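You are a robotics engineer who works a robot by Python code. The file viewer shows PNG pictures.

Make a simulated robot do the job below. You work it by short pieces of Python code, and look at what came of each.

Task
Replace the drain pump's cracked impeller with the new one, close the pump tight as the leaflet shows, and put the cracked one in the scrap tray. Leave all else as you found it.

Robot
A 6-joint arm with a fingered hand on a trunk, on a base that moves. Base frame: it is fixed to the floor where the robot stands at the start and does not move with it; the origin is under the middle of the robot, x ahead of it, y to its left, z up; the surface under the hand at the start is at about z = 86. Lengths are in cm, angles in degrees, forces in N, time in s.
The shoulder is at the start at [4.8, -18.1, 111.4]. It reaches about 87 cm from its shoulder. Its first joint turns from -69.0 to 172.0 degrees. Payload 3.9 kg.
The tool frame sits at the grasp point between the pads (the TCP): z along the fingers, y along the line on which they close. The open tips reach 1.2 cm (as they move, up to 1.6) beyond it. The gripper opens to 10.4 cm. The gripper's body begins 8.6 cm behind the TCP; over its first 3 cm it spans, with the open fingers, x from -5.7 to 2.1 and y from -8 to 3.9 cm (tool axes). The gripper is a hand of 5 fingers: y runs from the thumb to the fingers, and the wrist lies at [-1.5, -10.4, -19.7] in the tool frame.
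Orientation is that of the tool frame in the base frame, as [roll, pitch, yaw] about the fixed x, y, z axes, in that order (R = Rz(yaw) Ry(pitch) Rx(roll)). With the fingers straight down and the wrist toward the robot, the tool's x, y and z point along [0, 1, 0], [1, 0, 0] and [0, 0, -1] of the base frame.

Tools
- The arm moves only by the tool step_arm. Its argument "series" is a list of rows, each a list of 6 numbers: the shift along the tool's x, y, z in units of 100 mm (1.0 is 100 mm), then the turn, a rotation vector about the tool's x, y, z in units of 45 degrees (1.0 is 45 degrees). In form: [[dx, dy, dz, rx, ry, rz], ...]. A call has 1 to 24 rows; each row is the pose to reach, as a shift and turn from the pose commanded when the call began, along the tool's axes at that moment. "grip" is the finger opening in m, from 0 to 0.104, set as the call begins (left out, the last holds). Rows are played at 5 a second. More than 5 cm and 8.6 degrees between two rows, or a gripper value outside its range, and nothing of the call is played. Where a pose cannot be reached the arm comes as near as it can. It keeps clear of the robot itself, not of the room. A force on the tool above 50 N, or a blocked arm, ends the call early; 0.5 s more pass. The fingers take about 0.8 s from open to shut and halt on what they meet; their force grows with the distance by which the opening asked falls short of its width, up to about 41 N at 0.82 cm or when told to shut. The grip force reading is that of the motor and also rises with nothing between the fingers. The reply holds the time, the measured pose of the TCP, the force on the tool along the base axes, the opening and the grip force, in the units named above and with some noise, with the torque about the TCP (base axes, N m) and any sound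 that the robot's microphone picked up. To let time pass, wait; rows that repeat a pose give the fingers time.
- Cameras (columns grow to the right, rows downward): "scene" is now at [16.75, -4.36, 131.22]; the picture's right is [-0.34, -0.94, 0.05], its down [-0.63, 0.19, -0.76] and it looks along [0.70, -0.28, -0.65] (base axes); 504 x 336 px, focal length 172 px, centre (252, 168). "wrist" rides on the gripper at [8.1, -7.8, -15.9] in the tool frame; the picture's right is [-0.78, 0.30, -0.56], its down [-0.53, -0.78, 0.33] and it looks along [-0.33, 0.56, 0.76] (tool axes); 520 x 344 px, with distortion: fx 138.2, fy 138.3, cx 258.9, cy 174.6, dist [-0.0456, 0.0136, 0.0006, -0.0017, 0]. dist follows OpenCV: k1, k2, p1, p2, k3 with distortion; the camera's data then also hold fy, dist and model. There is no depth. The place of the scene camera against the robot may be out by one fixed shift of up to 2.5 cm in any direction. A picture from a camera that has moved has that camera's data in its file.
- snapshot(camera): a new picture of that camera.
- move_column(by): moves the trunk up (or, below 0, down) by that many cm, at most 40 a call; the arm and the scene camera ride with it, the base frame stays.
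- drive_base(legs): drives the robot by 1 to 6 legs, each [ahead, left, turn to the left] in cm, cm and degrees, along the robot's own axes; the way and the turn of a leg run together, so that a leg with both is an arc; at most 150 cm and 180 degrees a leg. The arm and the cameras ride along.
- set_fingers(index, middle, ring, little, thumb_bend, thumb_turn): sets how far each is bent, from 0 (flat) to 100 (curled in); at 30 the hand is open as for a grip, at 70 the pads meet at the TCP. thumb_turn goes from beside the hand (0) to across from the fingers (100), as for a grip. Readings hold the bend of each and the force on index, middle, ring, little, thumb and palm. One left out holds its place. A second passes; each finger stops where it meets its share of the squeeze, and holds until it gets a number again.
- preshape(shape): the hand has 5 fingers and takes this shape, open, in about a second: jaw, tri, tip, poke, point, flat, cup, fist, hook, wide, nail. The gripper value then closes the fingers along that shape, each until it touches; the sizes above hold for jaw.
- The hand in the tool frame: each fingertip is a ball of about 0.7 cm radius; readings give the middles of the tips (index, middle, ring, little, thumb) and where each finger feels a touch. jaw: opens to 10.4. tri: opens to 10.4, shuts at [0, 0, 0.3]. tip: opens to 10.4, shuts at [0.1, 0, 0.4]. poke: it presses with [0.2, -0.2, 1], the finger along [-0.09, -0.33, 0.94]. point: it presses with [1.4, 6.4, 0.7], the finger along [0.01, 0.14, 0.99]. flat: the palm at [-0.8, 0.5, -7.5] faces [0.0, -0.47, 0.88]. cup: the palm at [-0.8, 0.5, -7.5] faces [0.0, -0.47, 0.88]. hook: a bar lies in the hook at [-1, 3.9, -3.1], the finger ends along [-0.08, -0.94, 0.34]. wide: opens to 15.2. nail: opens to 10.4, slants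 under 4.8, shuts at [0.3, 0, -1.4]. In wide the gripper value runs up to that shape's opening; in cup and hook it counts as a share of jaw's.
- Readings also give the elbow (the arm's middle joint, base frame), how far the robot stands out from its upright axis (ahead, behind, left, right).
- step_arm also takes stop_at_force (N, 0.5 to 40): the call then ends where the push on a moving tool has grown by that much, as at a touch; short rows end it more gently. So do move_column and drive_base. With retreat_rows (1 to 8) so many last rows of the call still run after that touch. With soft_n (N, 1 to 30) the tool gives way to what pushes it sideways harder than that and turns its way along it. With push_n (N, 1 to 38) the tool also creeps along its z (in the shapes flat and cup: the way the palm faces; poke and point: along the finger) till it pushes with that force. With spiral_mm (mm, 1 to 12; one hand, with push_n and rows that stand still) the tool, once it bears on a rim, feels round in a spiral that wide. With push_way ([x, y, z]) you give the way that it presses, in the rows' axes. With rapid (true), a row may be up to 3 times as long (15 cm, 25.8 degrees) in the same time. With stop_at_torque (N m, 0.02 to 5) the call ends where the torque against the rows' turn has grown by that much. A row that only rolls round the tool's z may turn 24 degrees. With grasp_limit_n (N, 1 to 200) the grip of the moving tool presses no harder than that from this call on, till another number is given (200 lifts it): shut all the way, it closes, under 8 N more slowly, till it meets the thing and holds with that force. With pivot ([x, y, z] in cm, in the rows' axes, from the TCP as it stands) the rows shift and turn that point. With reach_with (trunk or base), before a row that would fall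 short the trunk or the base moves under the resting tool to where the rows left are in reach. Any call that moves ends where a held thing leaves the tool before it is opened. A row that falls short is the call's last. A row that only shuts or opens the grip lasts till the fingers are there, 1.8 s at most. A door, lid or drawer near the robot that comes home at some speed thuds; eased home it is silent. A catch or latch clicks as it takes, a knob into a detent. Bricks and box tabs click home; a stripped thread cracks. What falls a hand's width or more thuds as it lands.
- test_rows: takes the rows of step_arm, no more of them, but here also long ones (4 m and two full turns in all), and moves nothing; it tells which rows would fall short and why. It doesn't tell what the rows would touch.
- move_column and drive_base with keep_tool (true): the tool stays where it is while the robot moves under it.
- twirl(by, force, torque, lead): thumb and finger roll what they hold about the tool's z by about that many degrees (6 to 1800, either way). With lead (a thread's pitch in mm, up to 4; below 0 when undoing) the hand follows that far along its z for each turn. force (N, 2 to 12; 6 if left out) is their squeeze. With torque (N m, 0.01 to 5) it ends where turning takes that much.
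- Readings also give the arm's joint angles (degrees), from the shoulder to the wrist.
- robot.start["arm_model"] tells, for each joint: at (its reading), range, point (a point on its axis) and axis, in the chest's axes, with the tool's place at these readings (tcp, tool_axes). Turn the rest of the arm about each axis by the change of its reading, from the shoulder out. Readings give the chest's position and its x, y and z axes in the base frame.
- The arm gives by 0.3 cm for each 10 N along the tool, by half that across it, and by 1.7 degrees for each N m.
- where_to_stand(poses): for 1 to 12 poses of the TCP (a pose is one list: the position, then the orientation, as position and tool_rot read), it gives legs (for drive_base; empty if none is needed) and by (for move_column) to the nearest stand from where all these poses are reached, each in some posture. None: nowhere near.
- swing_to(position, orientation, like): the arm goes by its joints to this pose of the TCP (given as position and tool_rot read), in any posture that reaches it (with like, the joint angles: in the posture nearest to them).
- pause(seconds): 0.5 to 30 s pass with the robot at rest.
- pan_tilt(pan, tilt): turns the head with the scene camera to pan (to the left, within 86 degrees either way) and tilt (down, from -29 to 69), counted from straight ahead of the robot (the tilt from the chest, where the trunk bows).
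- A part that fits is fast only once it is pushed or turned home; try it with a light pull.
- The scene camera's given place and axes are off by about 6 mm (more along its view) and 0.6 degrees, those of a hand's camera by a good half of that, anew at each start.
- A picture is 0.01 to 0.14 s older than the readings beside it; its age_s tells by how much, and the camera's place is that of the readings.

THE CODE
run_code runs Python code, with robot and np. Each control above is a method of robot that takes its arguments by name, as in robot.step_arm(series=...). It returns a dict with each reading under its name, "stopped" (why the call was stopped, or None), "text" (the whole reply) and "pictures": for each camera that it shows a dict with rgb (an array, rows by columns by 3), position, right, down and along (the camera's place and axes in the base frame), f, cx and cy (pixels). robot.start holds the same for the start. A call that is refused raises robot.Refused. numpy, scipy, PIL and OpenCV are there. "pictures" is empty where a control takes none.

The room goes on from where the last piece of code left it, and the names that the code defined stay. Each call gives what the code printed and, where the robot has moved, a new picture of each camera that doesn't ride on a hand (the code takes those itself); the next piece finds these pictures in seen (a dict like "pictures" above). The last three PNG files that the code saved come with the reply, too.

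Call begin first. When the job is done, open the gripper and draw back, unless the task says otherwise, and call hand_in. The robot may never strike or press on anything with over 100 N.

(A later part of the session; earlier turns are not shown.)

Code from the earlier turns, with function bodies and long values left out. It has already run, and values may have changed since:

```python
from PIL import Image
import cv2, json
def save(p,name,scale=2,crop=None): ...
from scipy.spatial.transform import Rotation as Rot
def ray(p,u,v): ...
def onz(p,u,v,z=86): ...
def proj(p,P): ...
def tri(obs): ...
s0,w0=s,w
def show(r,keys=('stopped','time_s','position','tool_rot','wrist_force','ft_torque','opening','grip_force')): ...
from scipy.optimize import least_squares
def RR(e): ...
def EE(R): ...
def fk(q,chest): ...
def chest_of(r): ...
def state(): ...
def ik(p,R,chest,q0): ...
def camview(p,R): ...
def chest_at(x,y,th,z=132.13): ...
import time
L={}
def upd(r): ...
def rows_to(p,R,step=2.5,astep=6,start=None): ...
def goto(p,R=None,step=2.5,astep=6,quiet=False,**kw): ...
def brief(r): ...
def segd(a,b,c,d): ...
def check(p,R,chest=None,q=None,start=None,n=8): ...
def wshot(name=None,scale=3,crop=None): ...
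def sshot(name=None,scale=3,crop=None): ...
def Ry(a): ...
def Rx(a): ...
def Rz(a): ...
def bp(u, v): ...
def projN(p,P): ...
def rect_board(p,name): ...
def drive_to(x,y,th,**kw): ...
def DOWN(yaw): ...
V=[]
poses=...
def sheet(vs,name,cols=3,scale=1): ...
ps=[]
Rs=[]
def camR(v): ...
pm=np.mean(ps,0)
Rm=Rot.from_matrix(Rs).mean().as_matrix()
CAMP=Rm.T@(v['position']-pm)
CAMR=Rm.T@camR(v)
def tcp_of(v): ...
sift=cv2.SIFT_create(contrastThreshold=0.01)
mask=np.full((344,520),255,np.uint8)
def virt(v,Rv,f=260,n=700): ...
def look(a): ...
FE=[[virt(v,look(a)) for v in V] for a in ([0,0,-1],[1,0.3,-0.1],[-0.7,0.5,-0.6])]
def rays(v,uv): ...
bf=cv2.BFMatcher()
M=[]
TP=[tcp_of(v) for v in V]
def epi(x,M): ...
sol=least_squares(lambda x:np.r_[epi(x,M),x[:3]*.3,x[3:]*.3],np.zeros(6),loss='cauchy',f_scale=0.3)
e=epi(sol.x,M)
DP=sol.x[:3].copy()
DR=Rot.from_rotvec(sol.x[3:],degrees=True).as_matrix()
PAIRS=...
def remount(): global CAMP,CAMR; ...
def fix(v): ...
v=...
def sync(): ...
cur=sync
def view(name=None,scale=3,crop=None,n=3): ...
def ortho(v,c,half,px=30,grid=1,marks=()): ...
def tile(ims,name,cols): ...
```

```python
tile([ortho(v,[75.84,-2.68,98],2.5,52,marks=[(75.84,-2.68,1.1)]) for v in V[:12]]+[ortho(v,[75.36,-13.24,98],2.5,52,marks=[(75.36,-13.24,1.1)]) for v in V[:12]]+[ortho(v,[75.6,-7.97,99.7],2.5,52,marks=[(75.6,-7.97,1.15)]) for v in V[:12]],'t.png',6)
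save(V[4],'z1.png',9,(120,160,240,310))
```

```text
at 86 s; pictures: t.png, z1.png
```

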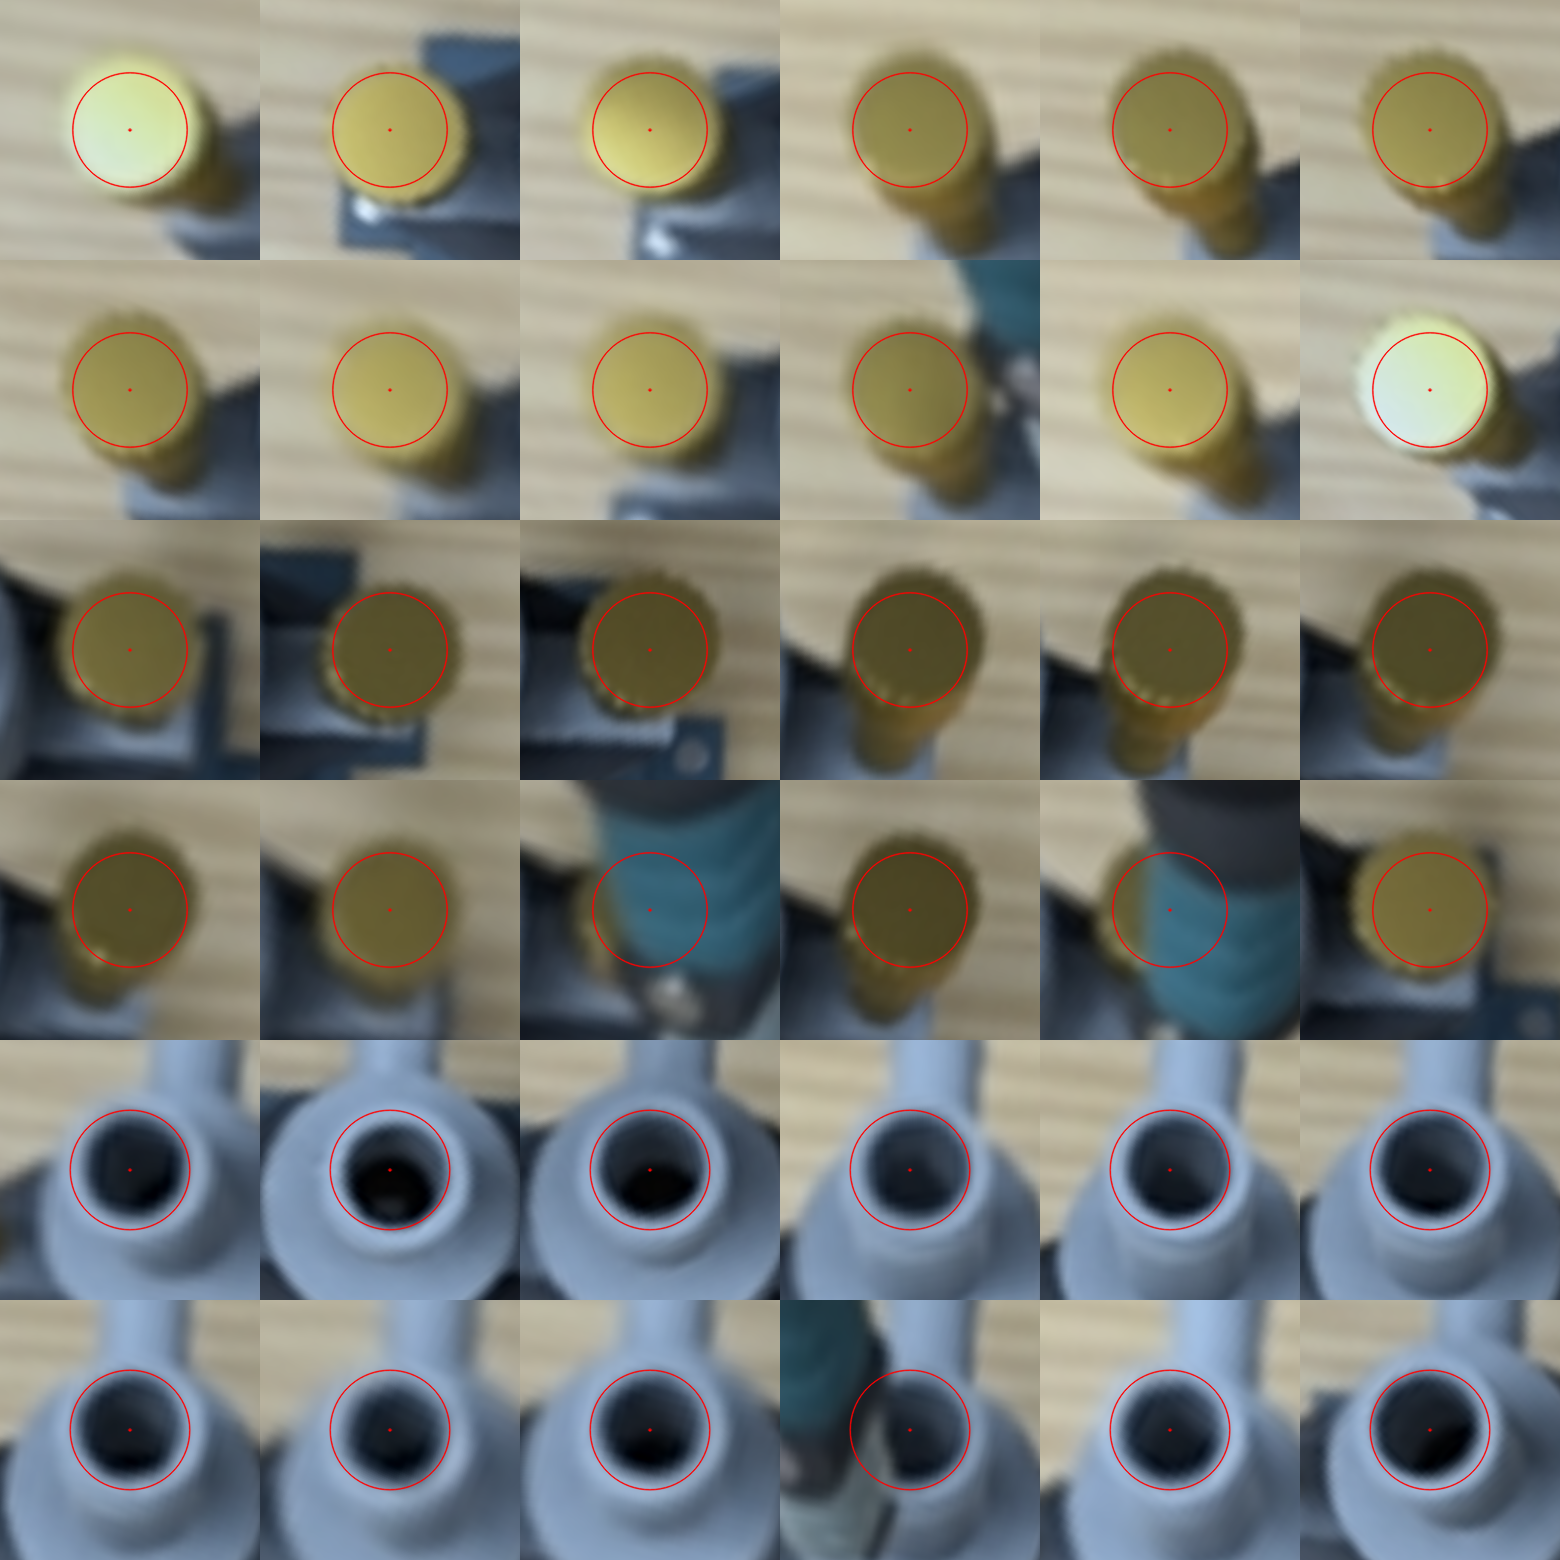

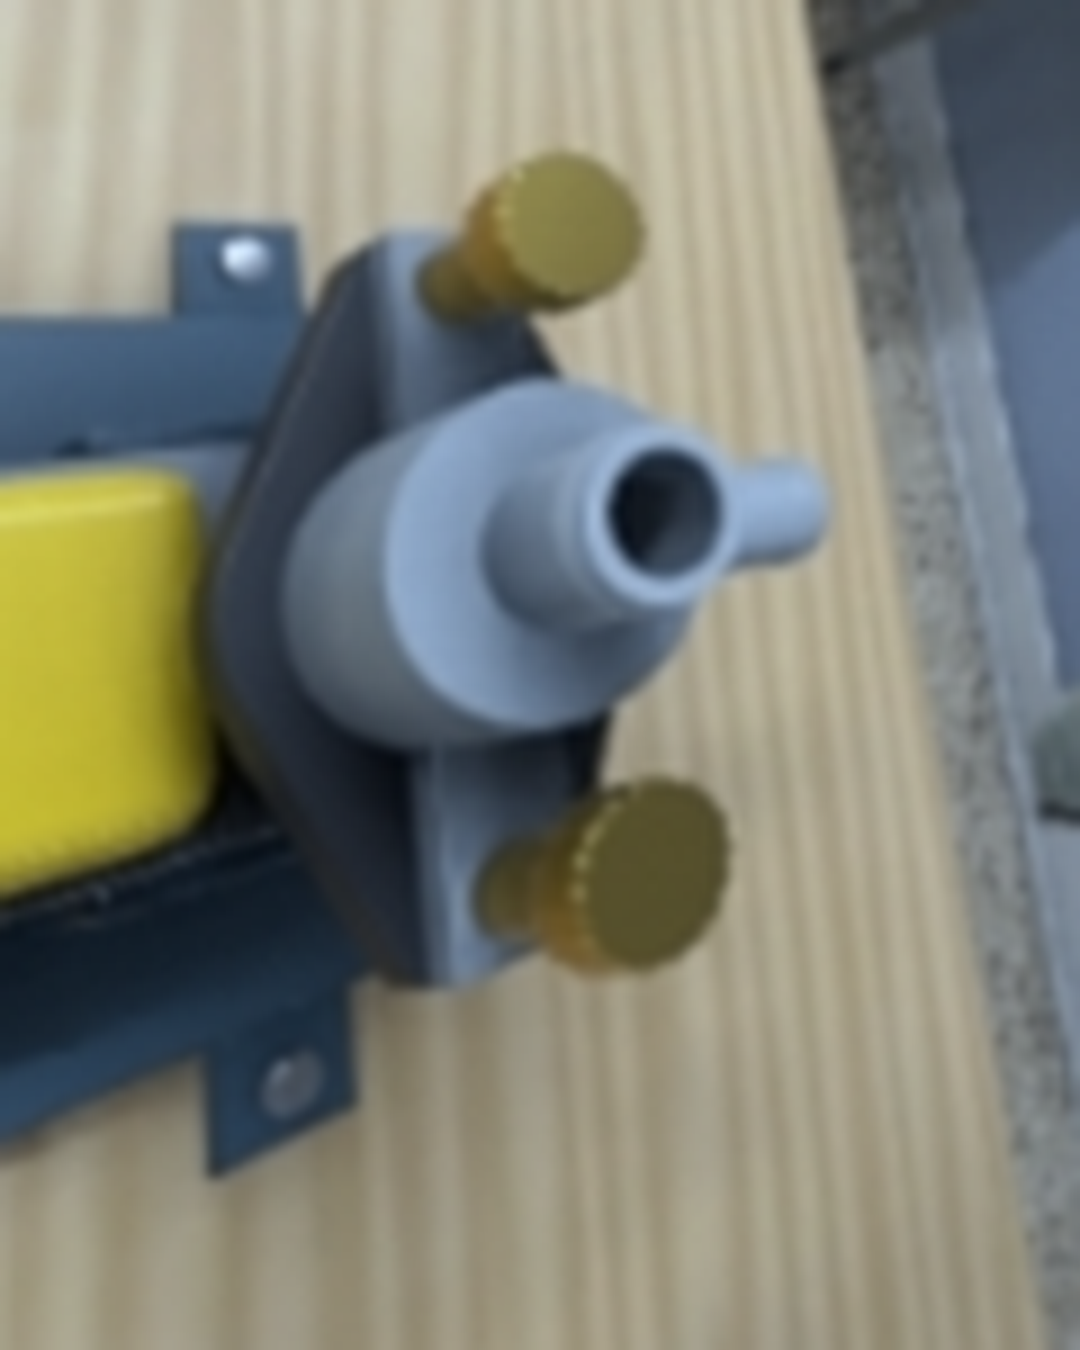

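```python
from scipy.ndimage import map_coordinates,gaussian_filter1d
def fitcirc(vs,c,r,win=0.35,far=None,it=3,fixz=False,fixr=False,verbose=True):
    x=np.r_[c,r].astype(float);th=np.linspace(0,2*np.pi,48,endpoint=False);U=np.c_[np.cos(th),np.sin(th),0*th]
    for k in range(it):
        obs=[];t=np.linspace(-win,win,29)
        for v in vs:
            P=x[:3]+U[:,None,:]*(x[3]+t)[None,:,None];mx,my=projN(v,P)
            prof=np.stack([map_coordinates(v['rgb'][...,c_].astype(float),[my,mx],order=3,mode='nearest') for c_ in range(3)],-1)
            g=np.linalg.norm(gaussian_filter1d(prof,1.5,axis=1,order=1,mode='nearest'),axis=-1)
            j=g.argmax(1);d=x[:3]-v['position'];d[2]=0;d/=np.linalg.norm(d)
            for a in range(len(th)):
                if far is not None and U[a]@d<far: continue
                if j[a] in(0,1,27,28) or g[a,j[a]]<1.0: continue
                if mask[int(np.clip(my[a,j[a]],0,343)),int(np.clip(mx[a,j[a]],0,519))]==0: continue
                obs.append((v['position'],P[a,j[a]]-v['position']))
        O=np.array([o[0] for o in obs]);D=np.array([o[1] for o in obs]);x0=x.copy()
        def f(y):
            Q=O+D*((y[2]-O[:,2])/D[:,2])[:,None]
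            return np.r_[np.linalg.norm(Q[:,:2]-y[:2],axis=1)-y[3],(y[2]-c[2])*(100 if fixz else 0.01),(y[3]-r)*(100 if fixr else 0.01)]
        s=least_squares(f,x,loss='cauchy',f_scale=0.04);x=s.x
    if verbose: print(np.array2string(x,precision=3),'n',len(obs),'med',np.median(abs(s.fun)).round(3))
    return x
NL=fitcirc(V[:12],[75.8,-2.7,98.5],1.3,far=-0.2)
NR=fitcirc(V[:12],[75.35,-13.25,98.5],1.3,far=-0.2)
IN=fitcirc(V[:12],[75.6,-8.0,99.9],0.95,win=0.25)
TOP=fitcirc(V[:12],[75.6,-8.0,97.2],2.75,win=0.45,far=0.1)
print((NL+NR)/2,np.linalg.norm(NL[:2]-NR[:2]),np.degrees(np.arctan2(*(NL-NR)[[1,0]])))
def overlay(v,circs,crop,scale=8):
    im=np.array(Image.fromarray(v['rgb']).crop(crop).resize(((crop[2]-crop[0])*scale,(crop[3]-crop[1])*scale),Image.BICUBIC))
    th=np.linspace(0,2*np.pi,60)
    for (x,y,z,r) in circs:
        mx,my=projN(v,np.c_[x+r*np.cos(th),y+r*np.sin(th),z+0*th])
        pts=np.c_[(mx-crop[0]+.5)*scale-.5,(my-crop[1]+.5)*scale-.5]
        for a in pts[::2]: cv2.circle(im,(int(round(a[0])),int(round(a[1]))),1,(255,0,0),-1)
    return im
c=(NL+NR)/2
im=overlay(V[4],[NL,NR,IN,TOP,[*NL[:2],97.5,1.3],[*NR[:2],97.5,1.3],[*NL[:2],95,.7],[*NR[:2],95,.7],[*c[:2],94,2.75],[*c[:2],97.2,1.3]],(130,165,230,280),10)
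Image.fromarray(im).save('z1.png')
```

```text
[75.792 -2.855 98.377  1.3  ] n 311 med 0.059
[ 75.386 -13.232  98.324   1.303] n 271 med 0.049
[75.646 -8.027 99.698  0.988] n 550 med 0.052
[75.407 -8.063 96.998  2.857] n 248 med 0.098
[75.59 -8.04 98.35  1.3 ] 10.384965394196346 87.75905866558873
at 86 s; pictures: z1.png
```

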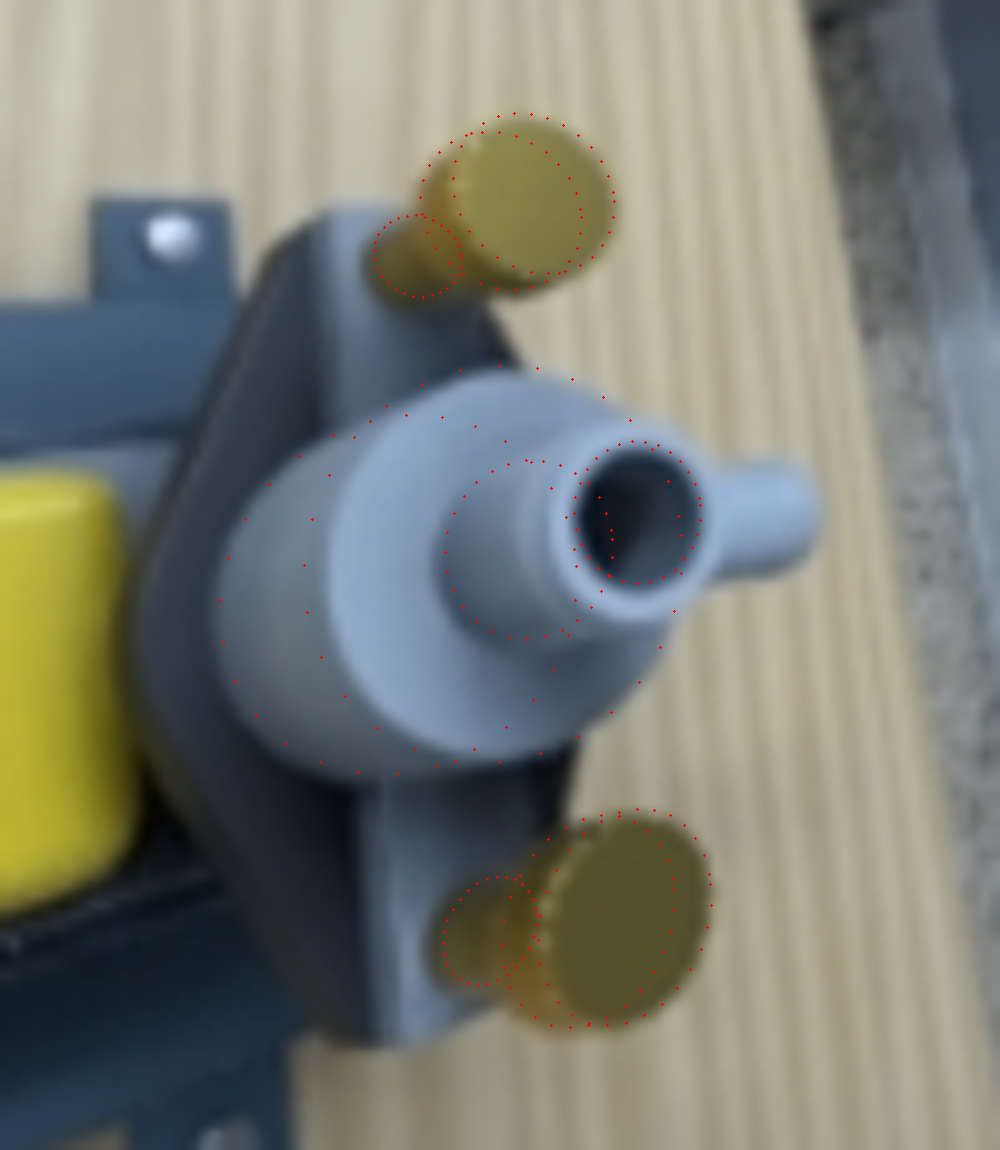

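```python
RAW=[v['raw'] for v in V[:12]]; TR=[v['tR'] for v in V[:12]]
e0=None
def epi2(x,M,per=True):
    dp=x[:3];dR=Rot.from_rotvec(x[3:6],degrees=True).as_matrix();out=[]
    pv=x[9:].reshape(-1,6) if per else np.zeros((12,6))
    O=[RAW[i][0]+TR[i]@dp+pv[i,:3] for i in range(12)];C=[Rot.from_rotvec(pv[i,3:],degrees=True).as_matrix()@RAW[i][1]@dR for i in range(12)]
    def adj(d):
        xy=d[:,:2]/d[:,2:]; xy=(xy-x[6:8]/138.2)/(1+x[8]/100); d=np.c_[xy,np.ones(len(d))]; return d/np.linalg.norm(d,axis=1)[:,None]
    for i,j,di,dj in M:
        a=adj(di)@C[i].T;b=adj(dj)@C[j].T;t=O[j]-O[i];t/=np.linalg.norm(t)
        na=np.cross(t,a);nb=np.cross(t,b)
        out.append((na*b).sum(1)/np.sqrt((na**2).sum(1)+(nb**2).sum(1))*138)
    return np.concatenate(out)
s1_=least_squares(lambda x:epi2(x,M,False),np.r_[sol.x,0,0,0],loss='cauchy',f_scale=0.2)
print(np.array2string(s1_.x,precision=3),np.median(abs(s1_.fun)))
s2_=least_squares(lambda x:np.r_[epi2(x,M),x[9:]*4],np.r_[s1_.x,np.zeros(72)],loss='soft_l1',f_scale=0.15,max_nfev=25)
print(np.array2string(s2_.x[:9],precision=3),np.median(abs(s2_.fun)));print(np.array2string(s2_.x[9:].reshape(-1,6),precision=3))
```

```text
[ 0.077 -0.309 -0.062  0.097  0.009  0.223 -0.52  -0.439 -0.037] 0.1452998246485302
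[ 0.329 -0.674 -0.479  0.71   0.578  0.329  1.725 -1.891  3.362] 0.18597273890079297
[[-0.011 -0.101  0.017  0.077  0.117 -0.119]
 [-0.041  0.281 -0.495 -0.045  0.015  0.007]
 [-0.14  -0.205 -0.314  0.191 -0.149 -0.423]
 [ 0.091  0.049 -0.015 -0.111 -0.074  0.054]
 [ 0.268  0.025  0.118 -0.137  0.459  0.275]
 [-0.022  0.715 -0.119 -0.91  -0.092  0.033]
 [ 0.066  0.518 -0.969 -0.128 -0.187 -0.086]
 [ 0.001  0.055  0.071 -0.012  0.068  0.033]
 [-0.319 -0.159  0.047  0.069 -0.33  -0.131]
 [ 0.024 -0.313  0.117  0.001  0.043 -0.16 ]
 [ 0.09  -0.296  0.13   0.111  0.217  0.031]
 [-0.09  -0.767 -1.23   1.542 -0.018  0.133]]
at 86 s; pictures: none, as the robot has not moved
```

```python
M2=[];k=0
for i,j,di,dj in M:
    e=s1_.fun[k:k+len(di)];k+=len(di);ok=abs(e)<0.8
    if ok.sum(): M2.append((i,j,di[ok],dj[ok]))
full=lambda y:np.r_[y[:6],-.5,-.5,0,y[6:]]
s1b=least_squares(lambda y:epi2(full(y),M2,False),s1_.x[:6],loss='cauchy',f_scale=0.2);print(np.array2string(s1b.x,precision=3),np.median(abs(s1b.fun)))
s2_=least_squares(lambda y:np.r_[epi2(full(y),M2),y[6:]*3],np.r_[s1b.x,np.zeros(72)],loss='cauchy',f_scale=0.25,max_nfev=25)
print(np.array2string(s2_.x[:6],precision=3),np.median(abs(s2_.fun)));print(np.array2string(s2_.x[6:].reshape(-1,6),precision=3))
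```

```text
[ 0.081 -0.313 -0.069  0.112  0.014  0.226] 0.11729340665127988
[ 0.131 -0.227 -0.131  0.182  0.007  0.16 ] 0.0713263409622679
[[-0.026  0.049 -0.016 -0.022  0.042 -0.041]
 [ 0.011  0.056  0.016  0.004 -0.046  0.068]
 [ 0.033 -0.032 -0.064  0.004 -0.031 -0.053]
 [ 0.043  0.064 -0.008  0.008 -0.     0.004]
 [-0.084  0.091  0.068 -0.071 -0.041  0.034]
 [ 0.011  0.01  -0.1   -0.015  0.003 -0.011]
 [-0.01  -0.075 -0.031  0.081 -0.01  -0.004]
 [ 0.05   0.073  0.022 -0.034 -0.004  0.034]
 [-0.063 -0.053  0.034 -0.008 -0.017  0.023]
 [ 0.055 -0.033  0.043  0.024  0.076 -0.06 ]
 [-0.003 -0.044  0.042  0.026  0.044  0.043]
 [-0.101 -0.051 -0.088  0.007  0.001 -0.03 ]]
at 86 s; pictures: none, as the robot has not moved
```

```python
DP=np.array([0.11,-0.26,-0.10]);DR=Rot.from_rotvec([0.15,0.01,0.19],degrees=True).as_matrix()
def fix(v):
    if 'raw' not in v: v['raw']=(v['position'].copy(),camR(v))
    pos,C0=v['raw'];tR=C0@CAMR.T;tp=pos-tR@CAMP;C=C0@DR
    v.update(position=pos+tR@DP,right=C[:,0],down=C[:,1],along=C[:,2],tp=tp,tR=tR,cx=258.4,cy=174.1); return v
for v in V: fix(v)
NL=fitcirc(V[:12],[75.8,-2.8,98.4],1.3,far=-0.2)
NR=fitcirc(V[:12],[75.35,-13.25,98.4],1.3,far=-0.2)
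IN=fitcirc(V[:12],[75.6,-8.0,99.8],0.95,win=0.25)
def grip(g,n=3,**kw):
    r=upd(robot.step_arm(series=[[0]*6]*n,grip=g/100,**kw)); return r
goto([75.4,-13.25,104],DOWN(140))
ims=[]
for g in (4.2,2.6,1.2):
    r=grip(g); print(g,r['opening'],r['fingertips'],r['bend'])
    v=view(); ft=np.array(r['fingertips'])
    cs=[[*(v['tp']+v['tR']@ft[i]),0.7] for i in (0,4)]
    ims.append(overlay(v,cs,(225,170,290,240),8))
tile(ims,'t.png',3)
```

```text
[75.829 -2.748 98.361  1.296] n 311 med 0.052
[ 75.387 -13.126  98.368   1.304] n 272 med 0.046
[75.645 -7.947 99.745  0.981] n 552 med 0.037
t 88.1 P [75.45, -13.16, 103.87] [-179.9, 0.2, 140.2] F [-0.4, 0.1, -0.4] T [0.03, 0.01, -0.02] op 10.39 gf 0.1 ff [0.0, 0.0, 0.1, 0.0, 0.0, 0.0] | stop: None | joints allow a turn about the tool's z of: [110.0, -70.0]
4.2 4.33 [[-0.01, 2.81, 0.26], [-0.89, -0.45, -4.63], [-2.5, -0.75, -5.52], [-3.63, -0.81, -6.21], [0.02, -2.87, 0.3]] [54.0, 93.0, 95.0, 96.0, 53.0, 100.0]
2.6 2.46 [[0.01, 1.91, 0.44], [-0.84, -0.41, -4.81], [-2.48, -0.66, -5.65], [-3.66, -0.75, -6.2], [0.03, -2.07, 0.28]] [60.0, 93.0, 95.0, 96.0, 60.0, 100.0]
1.2 1.22 [[0.08, 1.22, 0.41], [-0.75, -0.41, -4.64], [-2.45, -0.67, -5.57], [-3.61, -0.78, -6.23], [0.04, -1.3, 0.32]] [65.0, 93.0, 95.0, 96.0, 66.0, 100.0]
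at 93 s; pictures: scene, t.png
```

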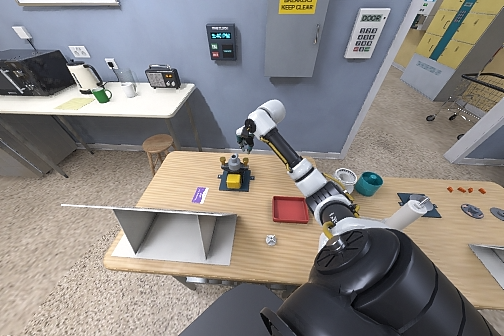

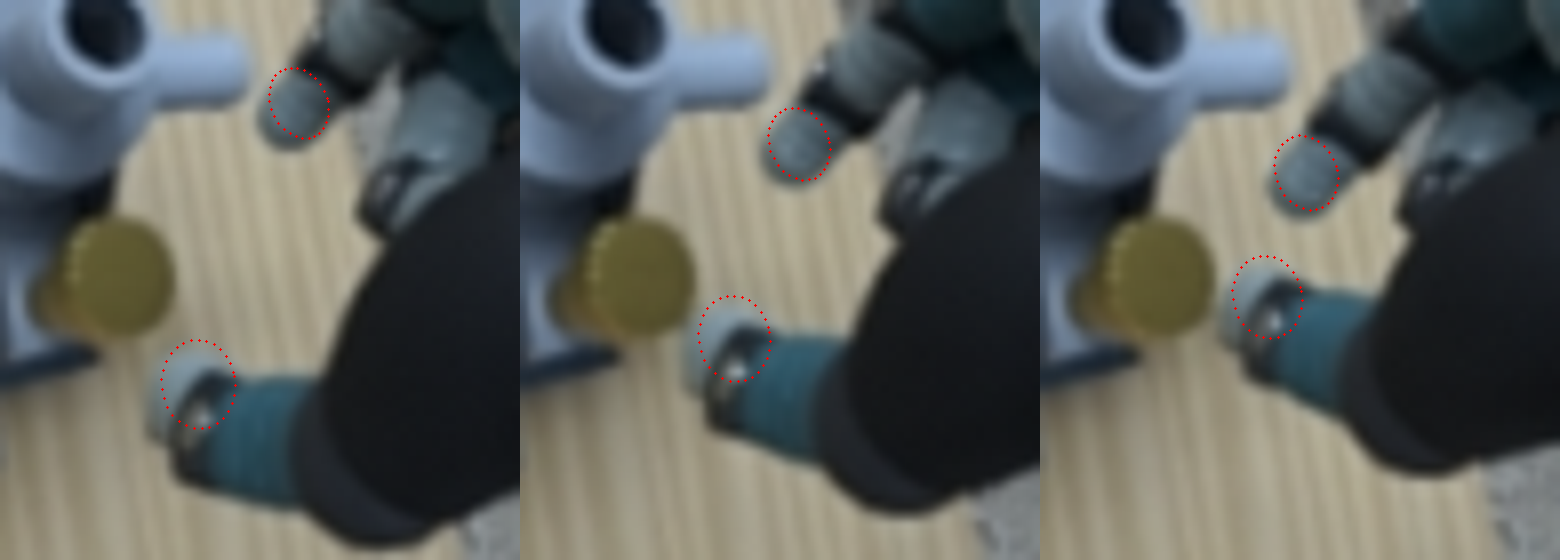

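```python
NL=np.array([75.84,-2.75,98.36]);NR=np.array([75.41,-13.13,98.36]);CEN=(NL+NR)/2
def fine(p,R,tol=0.06,**kw):
    for i in range(3):
        p0,R0_=cur()
        if np.linalg.norm(p0-p)<tol and np.degrees(Rot.from_matrix(R0_.T@R).magnitude())<0.3: break
        r=goto(p,R,quiet=True,**kw)
        if r['stopped']: brief(r);break
    print('at',np.array2string(cur()[0],precision=2),EE(cur()[1]))
def zoom(name='z.png',scale=9,crop=(190,150,310,260)):
    v=view(); save(v,name,scale,crop); return v
grip(4.4)
goto([*NR[:2],100.5],DOWN(140))
r=goto([*NR[:2],98.25],DOWN(140),step=0.6,stop_at_force=4)
print(cur()[0],r['fingertips']); v=zoom()
```

```text
t 95.4 P [75.32, -13.2, 100.54] [180.0, 0.2, 140.1] F [0.4, 0.4, -0.2] T [0.02, 0.02, -0.01] op 4.31 gf 0.0 ff [0.0, 0.0, 0.0, 0.0, 0.0, 0.0] | stop: None | joints allow a turn about the tool's z of: [130.0, -80.0]
t 96.5 P [75.47, -13.13, 98.32] [179.8, -0.2, 140.1] F [-0.2, -1.1, 0.1] T [-0.01, -0.02, -0.02] op 4.31 gf 0.1 ff [0.0, 0.0, 0.0, 0.1, 0.0, 0.1] | stop: None | joints allow a turn about the tool's z of: [140.0, -80.0]
[ 75.44 -13.11  98.26] [[-0.01, 2.91, 0.45], [-0.75, -0.41, -4.64], [-2.45, -0.67, -5.57], [-3.61, -0.78, -6.23], [0.01, -3.07, 0.32]]
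at 97 s; pictures: scene, z.png
```

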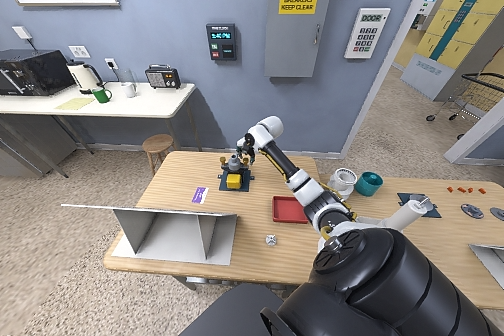

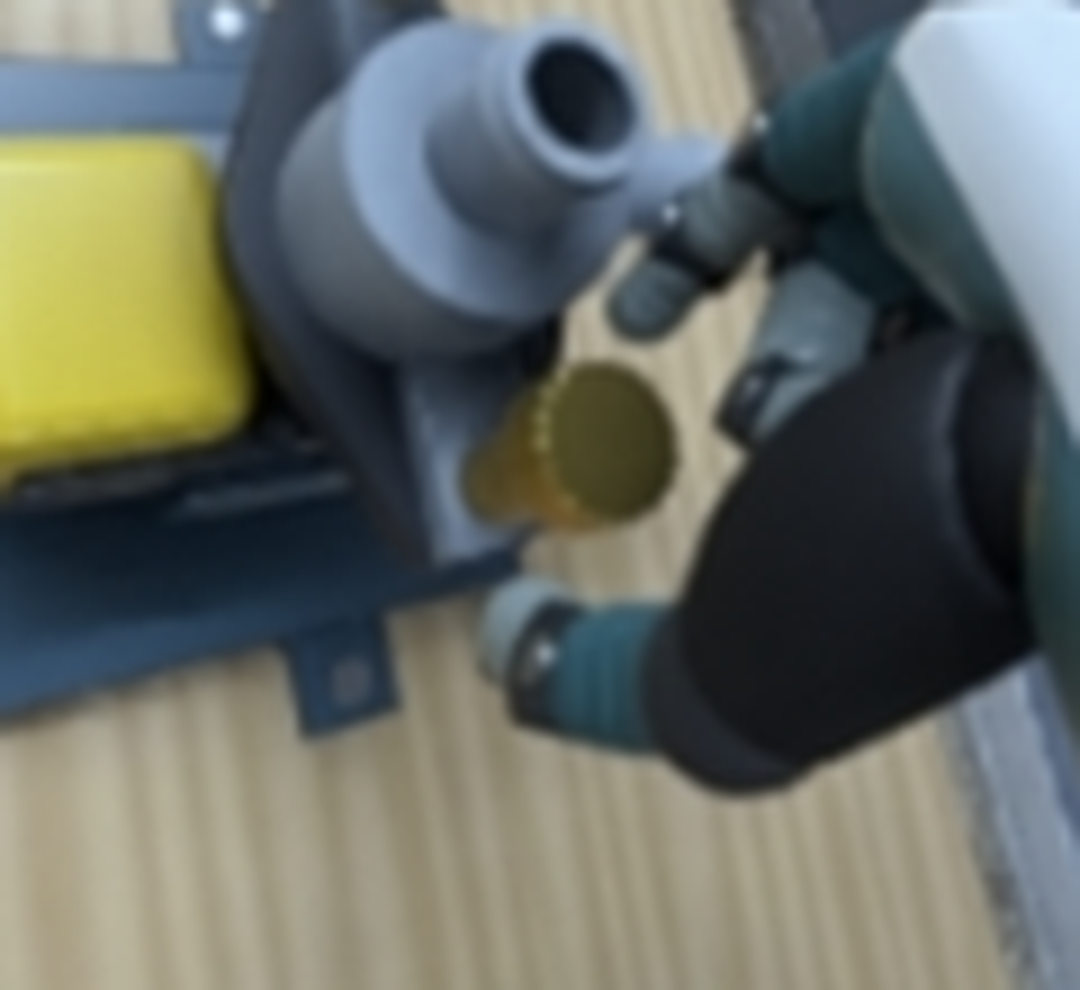

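```python
r=grip(0,n=6,grasp_limit_n=6); print(r['text']); print(cur()[0]); v=zoom()
```

```text
time_s: 99.0
position: [75.5, -13.11, 98.33]
tool_rot: [179.7, -0.1, 140.1]
wrist_force: [3.4, 0.7, 1.3]
mean force: [1.24, 0.7, 0.52]
ft_torque: [0.05, -0.01, -0.02]
opening: 2.18
grip_force: 5.6
shape: tip
bend: [60.0, 100.0, 100.0, 100.0, 61.0, 100.0]
finger forces: [6.6, 0.1, 0.0, 0.0, 4.1, 0.0]
fingertips: [[0.13, 1.83, 0.44], [-0.78, -0.28, -5.81], [-2.48, -0.6, -6.39], [-3.66, -0.61, -6.98], [-0.02, -1.82, 0.28]]
touch: [[0.17, 1.35, 0.34], -, -, -, [0.0, -1.14, 0.29]]
joint angles: [18.8, 39.2, 0.0, 95.5, 43.4, -75.6, -4.5]
elbow: [43.47, -36.7, 108.99]
joints allow a turn about the tool's z of: [140.0, -80.0]
trunk travel left (down, up): [-42.5, 3.2]
robot x, y, heading: [8.84, -15.67, 41.9]
stands out: [56.3, 30.8, 29.4, 49.5]
chest position: [6.76, -17.82, 132.27]
chest axes: [[0.7473, 0.6645, -0.0046], [-0.6645, 0.7473, 0.0037], [0.0059, 0.0003, 1.0]]
head pan, tilt: [-40.0, 45.1]
[ 75.5  -13.05  98.42]
at 99 s; pictures: scene, z.png
```

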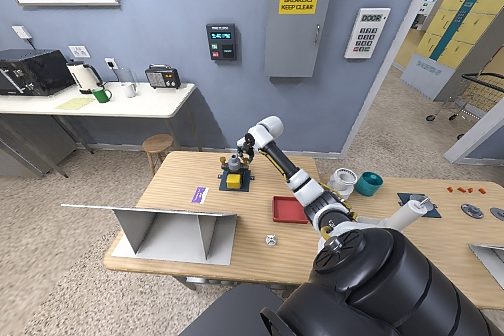

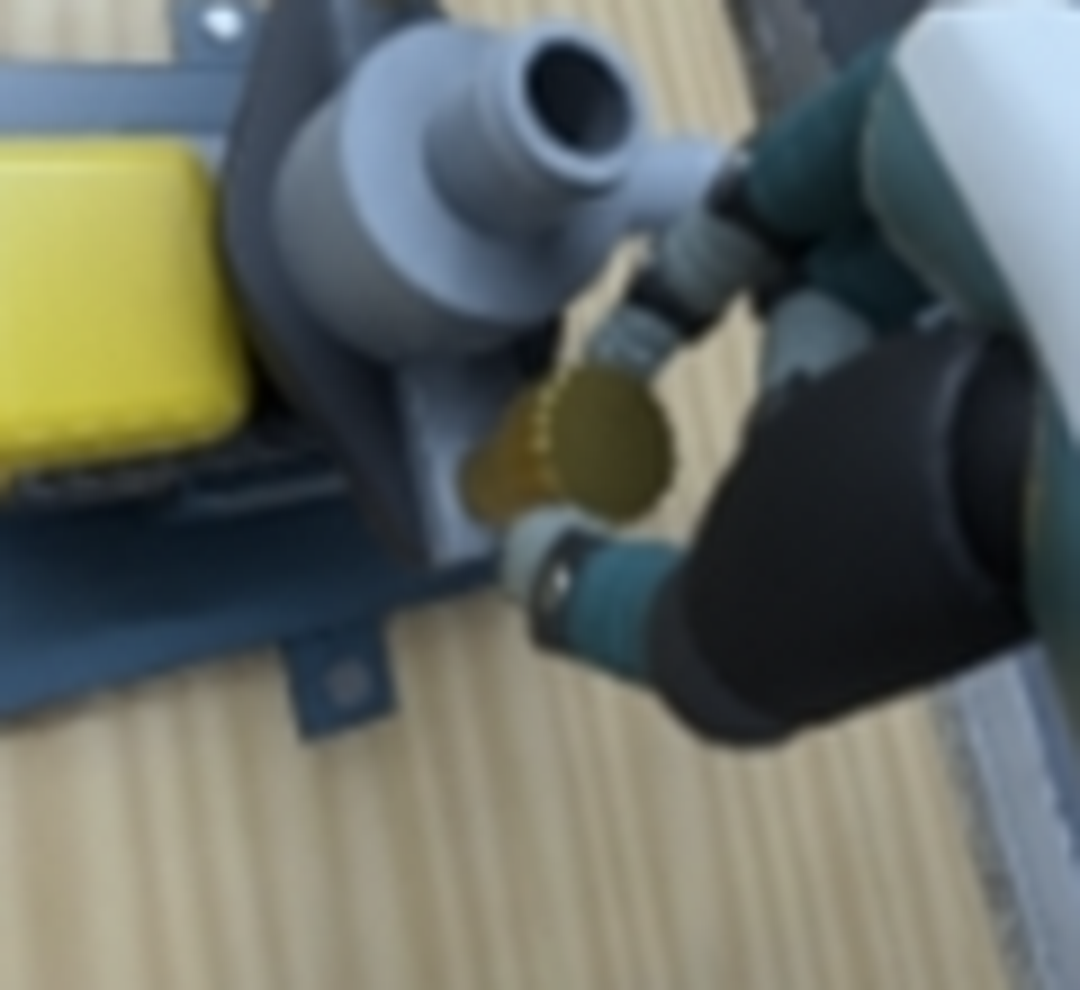

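```python
r=upd(robot.twirl(by=-180,force=8,lead=-1.5)); print(r['text']); print(cur()[0]); v=zoom()
```

```text
time_s: 119.8
position: [75.44, -13.02, 98.46]
tool_rot: [179.5, -0.2, 139.8]
wrist_force: [-0.8, 0.0, 0.0]
mean force: [0.26, 0.03, -0.18]
ft_torque: [-0.02, 0.02, 0.02]
opening: 3.25
grip_force: 0.1
shape: tip
bend: [57.0, 93.0, 95.0, 96.0, 58.0, 100.0]
finger forces: [0.0, 0.0, 0.0, 0.0, 0.1, 0.1]
fingertips: [[-0.02, 2.32, 0.42], [-0.92, -0.43, -4.83], [-2.44, -0.74, -5.55], [-3.65, -0.88, -6.2], [-0.02, -2.5, 0.34]]
joint angles: [18.9, 39.2, 0.0, 95.4, 43.4, -75.5, -4.3]
elbow: [43.47, -36.7, 108.99]
trunk travel left (down, up): [-42.5, 3.2]
robot x, y, heading: [8.84, -15.67, 41.9]
stands out: [56.5, 30.8, 29.4, 49.5]
chest position: [6.72, -17.84, 132.27]
chest axes: [[0.7473, 0.6645, -0.0042], [-0.6645, 0.7473, 0.0036], [0.0055, 0.0001, 1.0]]
head pan, tilt: [-40.0, 45.1]
fingers rolled: -180.0
strokes: 2
[ 75.36 -13.04  98.45]
at 120 s; pictures: scene, z.png
```

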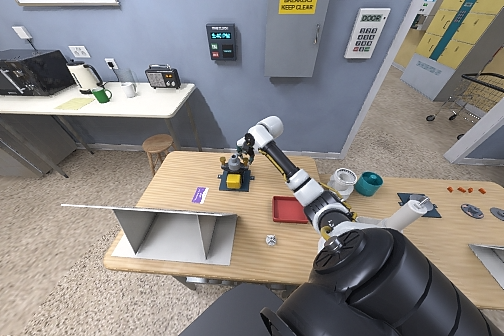

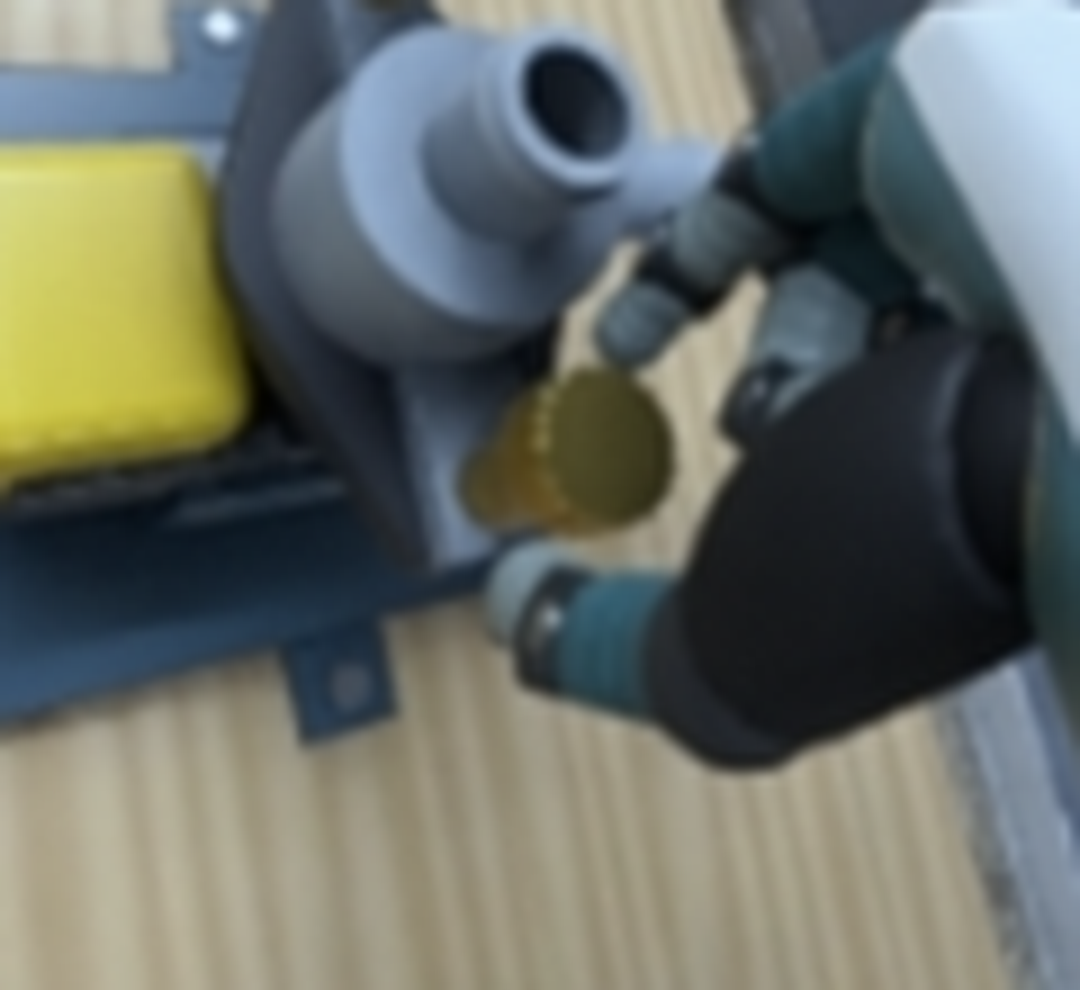

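```python
def nutz(v,N,ref=IN):
    a=fitcirc([v],[*N[:2],N[2]],1.3,far=-0.2,fixz=True,fixr=True,verbose=False,win=0.45)
    b=fitcirc([v],ref[:3],ref[3],win=0.3,fixz=True,fixr=True,verbose=False)
    d=(a[:2]-N[:2])-(b[:2]-ref[:2]); ray_=N-v['position']; h=ray_[:2]/-ray_[2]
    return round(float(d@h/(h@h)),3),(a[:2]-N[:2]).round(2),(b[:2]-ref[:2]).round(2)
print([nutz(x,NR) for x in V[-3:]])
r=grip(0,n=6,grasp_limit_n=25); brief(r); print(r['fingertips'],r.get('touch'))
for i in range(6):
    r=upd(robot.step_arm(series=[[0,0,0,0,0,-5/45]]*4)); print(r['tool_rot'],r['wrist_force'],r['ft_torque'],r['opening'],r['finger forces'],r['stopped'])
v=zoom()
```

```text
[(-0.051, array([-0.08, -0.07]), array([-0.04, -0.05])), (-0.083, array([ 0.04, -0.01]), array([0.1 , 0.05])), (-0.054, array([-0.1 , -0.06]), array([-0.06,  0.01]))]
t 121.8 P [75.42, -13.0, 98.41] [179.6, -0.3, 140.0] F [-0.7, -0.4, -0.3] T [0.03, -0.01, 0.01] op 1.93 gf 24.9 ff [23.3, 0.0, 0.1, 0.0, 23.8, 0.0] | stop: None | mean force: [-0.14, 0.05, 0.05] / touch: [[0.05, 1.41, 0.43], -, -, -, [0.02, -1.26, 0.25]] / joints allow a turn about the tool's z of: [140.0, -80.0]
[[0.01, 1.72, 0.34], [-0.82, -0.34, -5.87], [-2.49, -0.54, -6.41], [-3.67, -0.65, -7.04], [-0.03, -1.69, 0.27]] [[0.05, 1.41, 0.43], None, None, None, [0.02, -1.26, 0.25]]
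[179.6, -0.3, 144.7] [0.3, 1.1, 0.6] [0.01, 0.01, -0.03] 1.96 [23.7, 0.0, 0.0, 0.0, 23.8, 0.0] None
[179.4, -0.1, 149.8] [-2.1, 0.6, -0.1] [0.0, 0.01, -0.03] 1.9 [23.3, 0.1, 0.0, 0.1, 23.5, 0.0] None
[179.5, -0.1, 155.0] [-1.0, -0.4, 0.6] [-0.01, -0.02, -0.02] 1.9 [22.6, 0.0, 0.1, 0.0, 24.3, 0.0] None
[179.5, -0.2, 159.7] [-2.0, -1.9, 0.2] [-0.01, 0.01, -0.05] 1.92 [22.4, 0.0, 0.0, 0.1, 24.6, 0.0] None
[179.4, 0.0, 165.0] [-2.0, -0.3, -0.8] [0.02, 0.03, -0.02] 1.92 [23.5, 0.0, 0.0, 0.0, 23.7, 0.0] None
[179.3, 0.2, 170.2] [-2.0, -0.7, 0.5] [0.0, -0.01, -0.05] 1.92 [22.8, 0.0, 0.0, 0.1, 24.1, 0.1] None
at 127 s; pictures: scene, z.png
```

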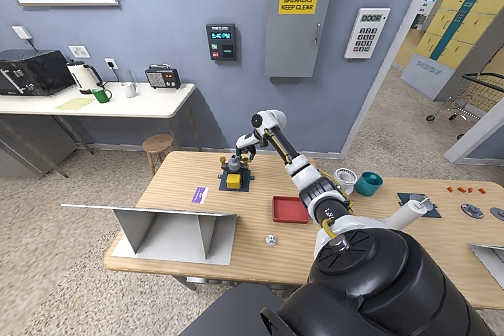

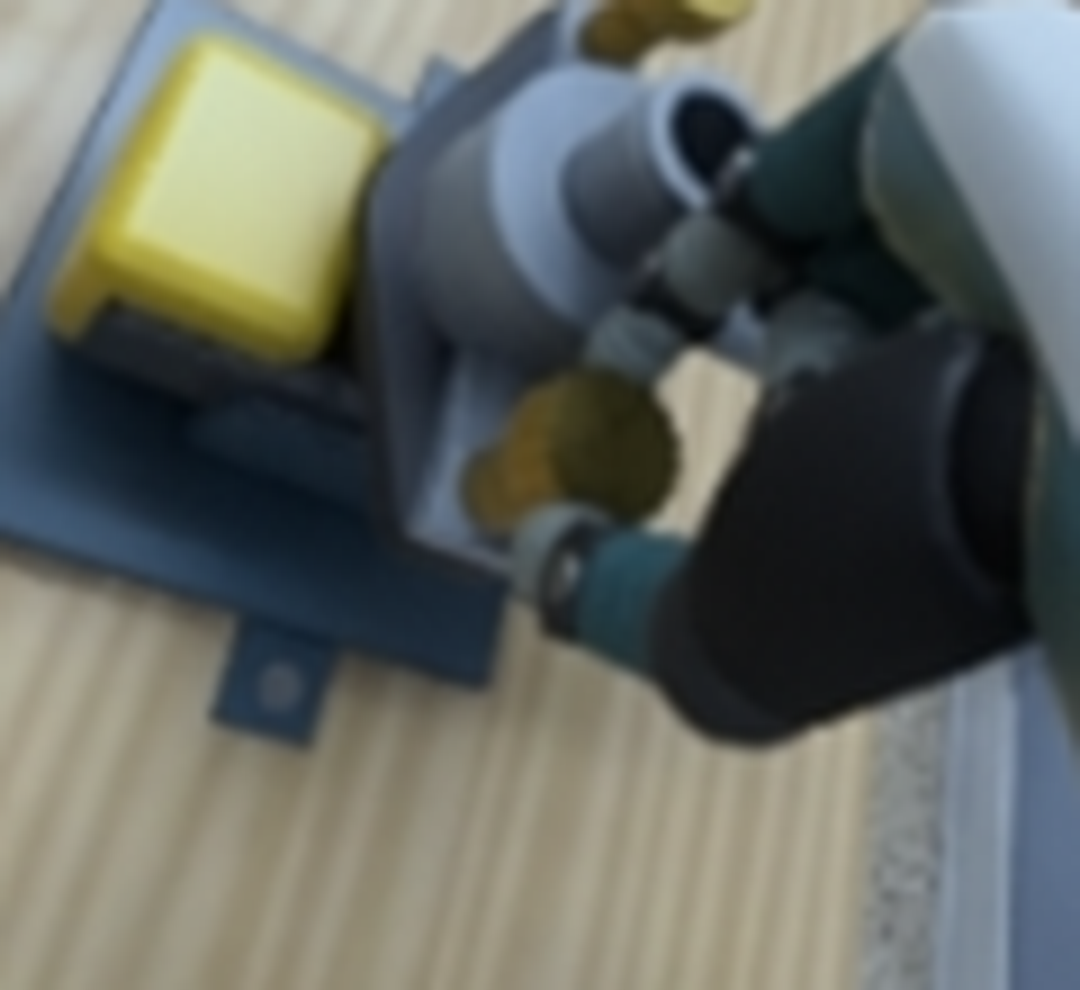

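```python
grip(3.8,n=4)
fine([75.42,-13.08,98.35],DOWN(140))
v=view();print(nutz(v,NR))
r=upd(robot.twirl(by=-720,force=8,lead=-1.5)); brief(r); print(cur()[0]); v=zoom();print(nutz(v,NR))
```

```text
at [ 75.46 -13.04  98.42] [179.69  -0.13 140.27]
(-0.028, array([0.02, 0.05]), array([0.03, 0.12]))
t 197.7 P [75.58, -12.87, 98.96] [179.1, -0.1, 139.6] F [-0.9, -0.4, -0.1] T [0.04, 0.01, 0.01] op 2.87 gf 0.1 ff [0.0, 0.0, 0.0, 0.1, 0.1, 0.0] | stop: None | mean force: [0.04, 0.16, -0.22] / fingers rolled: -720.0 / strokes: 5
[ 75.61 -12.93  98.8 ]
(0.193, array([ 0.26, -0.04]), array([ 0.12, -0.01]))
at 198 s; pictures: scene, z.png
```

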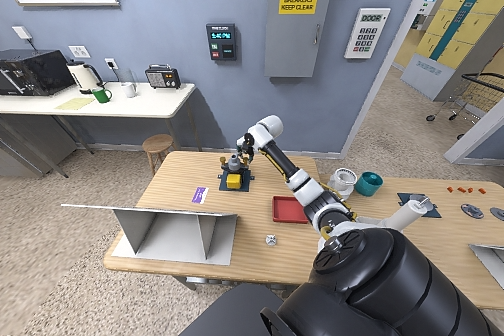

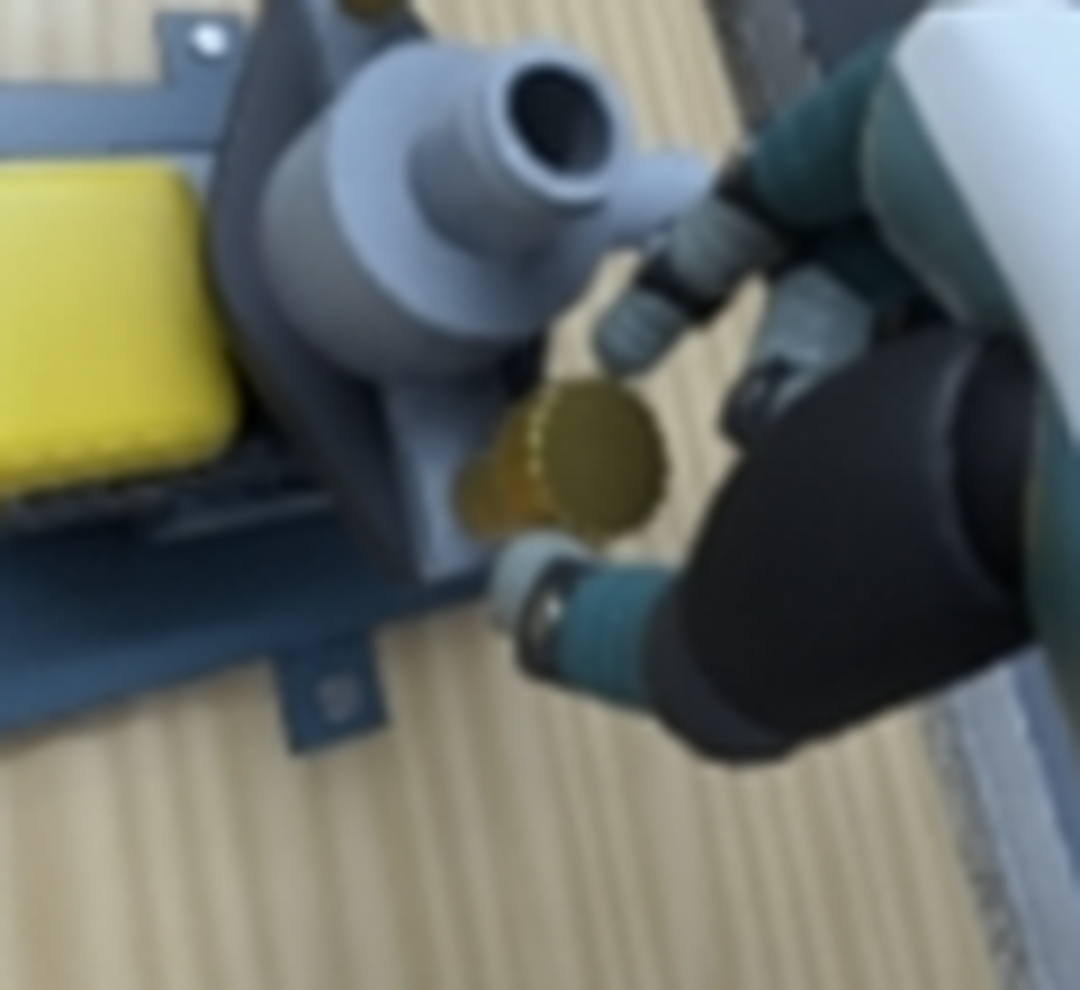

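```python
t0=time.time()
grip(3.6,n=2)
fine([75.41,-13.11,98.45],DOWN(140))
v=view();print(nutz(v,NR))
r=upd(robot.twirl(by=-720,force=8,lead=-1.25)); brief(r); print(cur()[0]); v=zoom();print(nutz(v,NR+[0,0,.4]),time.time()-t0)
```

```text
at [ 75.55 -13.15  98.38] [179.78   0.21 139.77]
(0.154, array([ 0.18, -0.01]), array([ 0.07, -0.02]))
t 263.7 P [75.56, -13.16, 99.11] [179.6, -0.2, 139.7] F [-0.4, 0.4, -1.3] T [0.01, -0.05, -0.03] op 2.53 gf 8.3 ff [7.0, 0.0, 0.0, 0.0, 6.3, 0.0] | stop: it has come off its thread and is still held | touch: [[0.14, 1.35, 0.28], -, -, -, [0.03, -1.31, 0.31]] / fingers rolled: -720.0 / strokes: 5 / stopped: it has come off its thread and is still held
[ 75.57 -13.19  99.02]
(0.472, array([ 0.36, -0.13]), array([ 0.01, -0.02])) 76.03738594055176
at 264 s; pictures: scene, z.png
```

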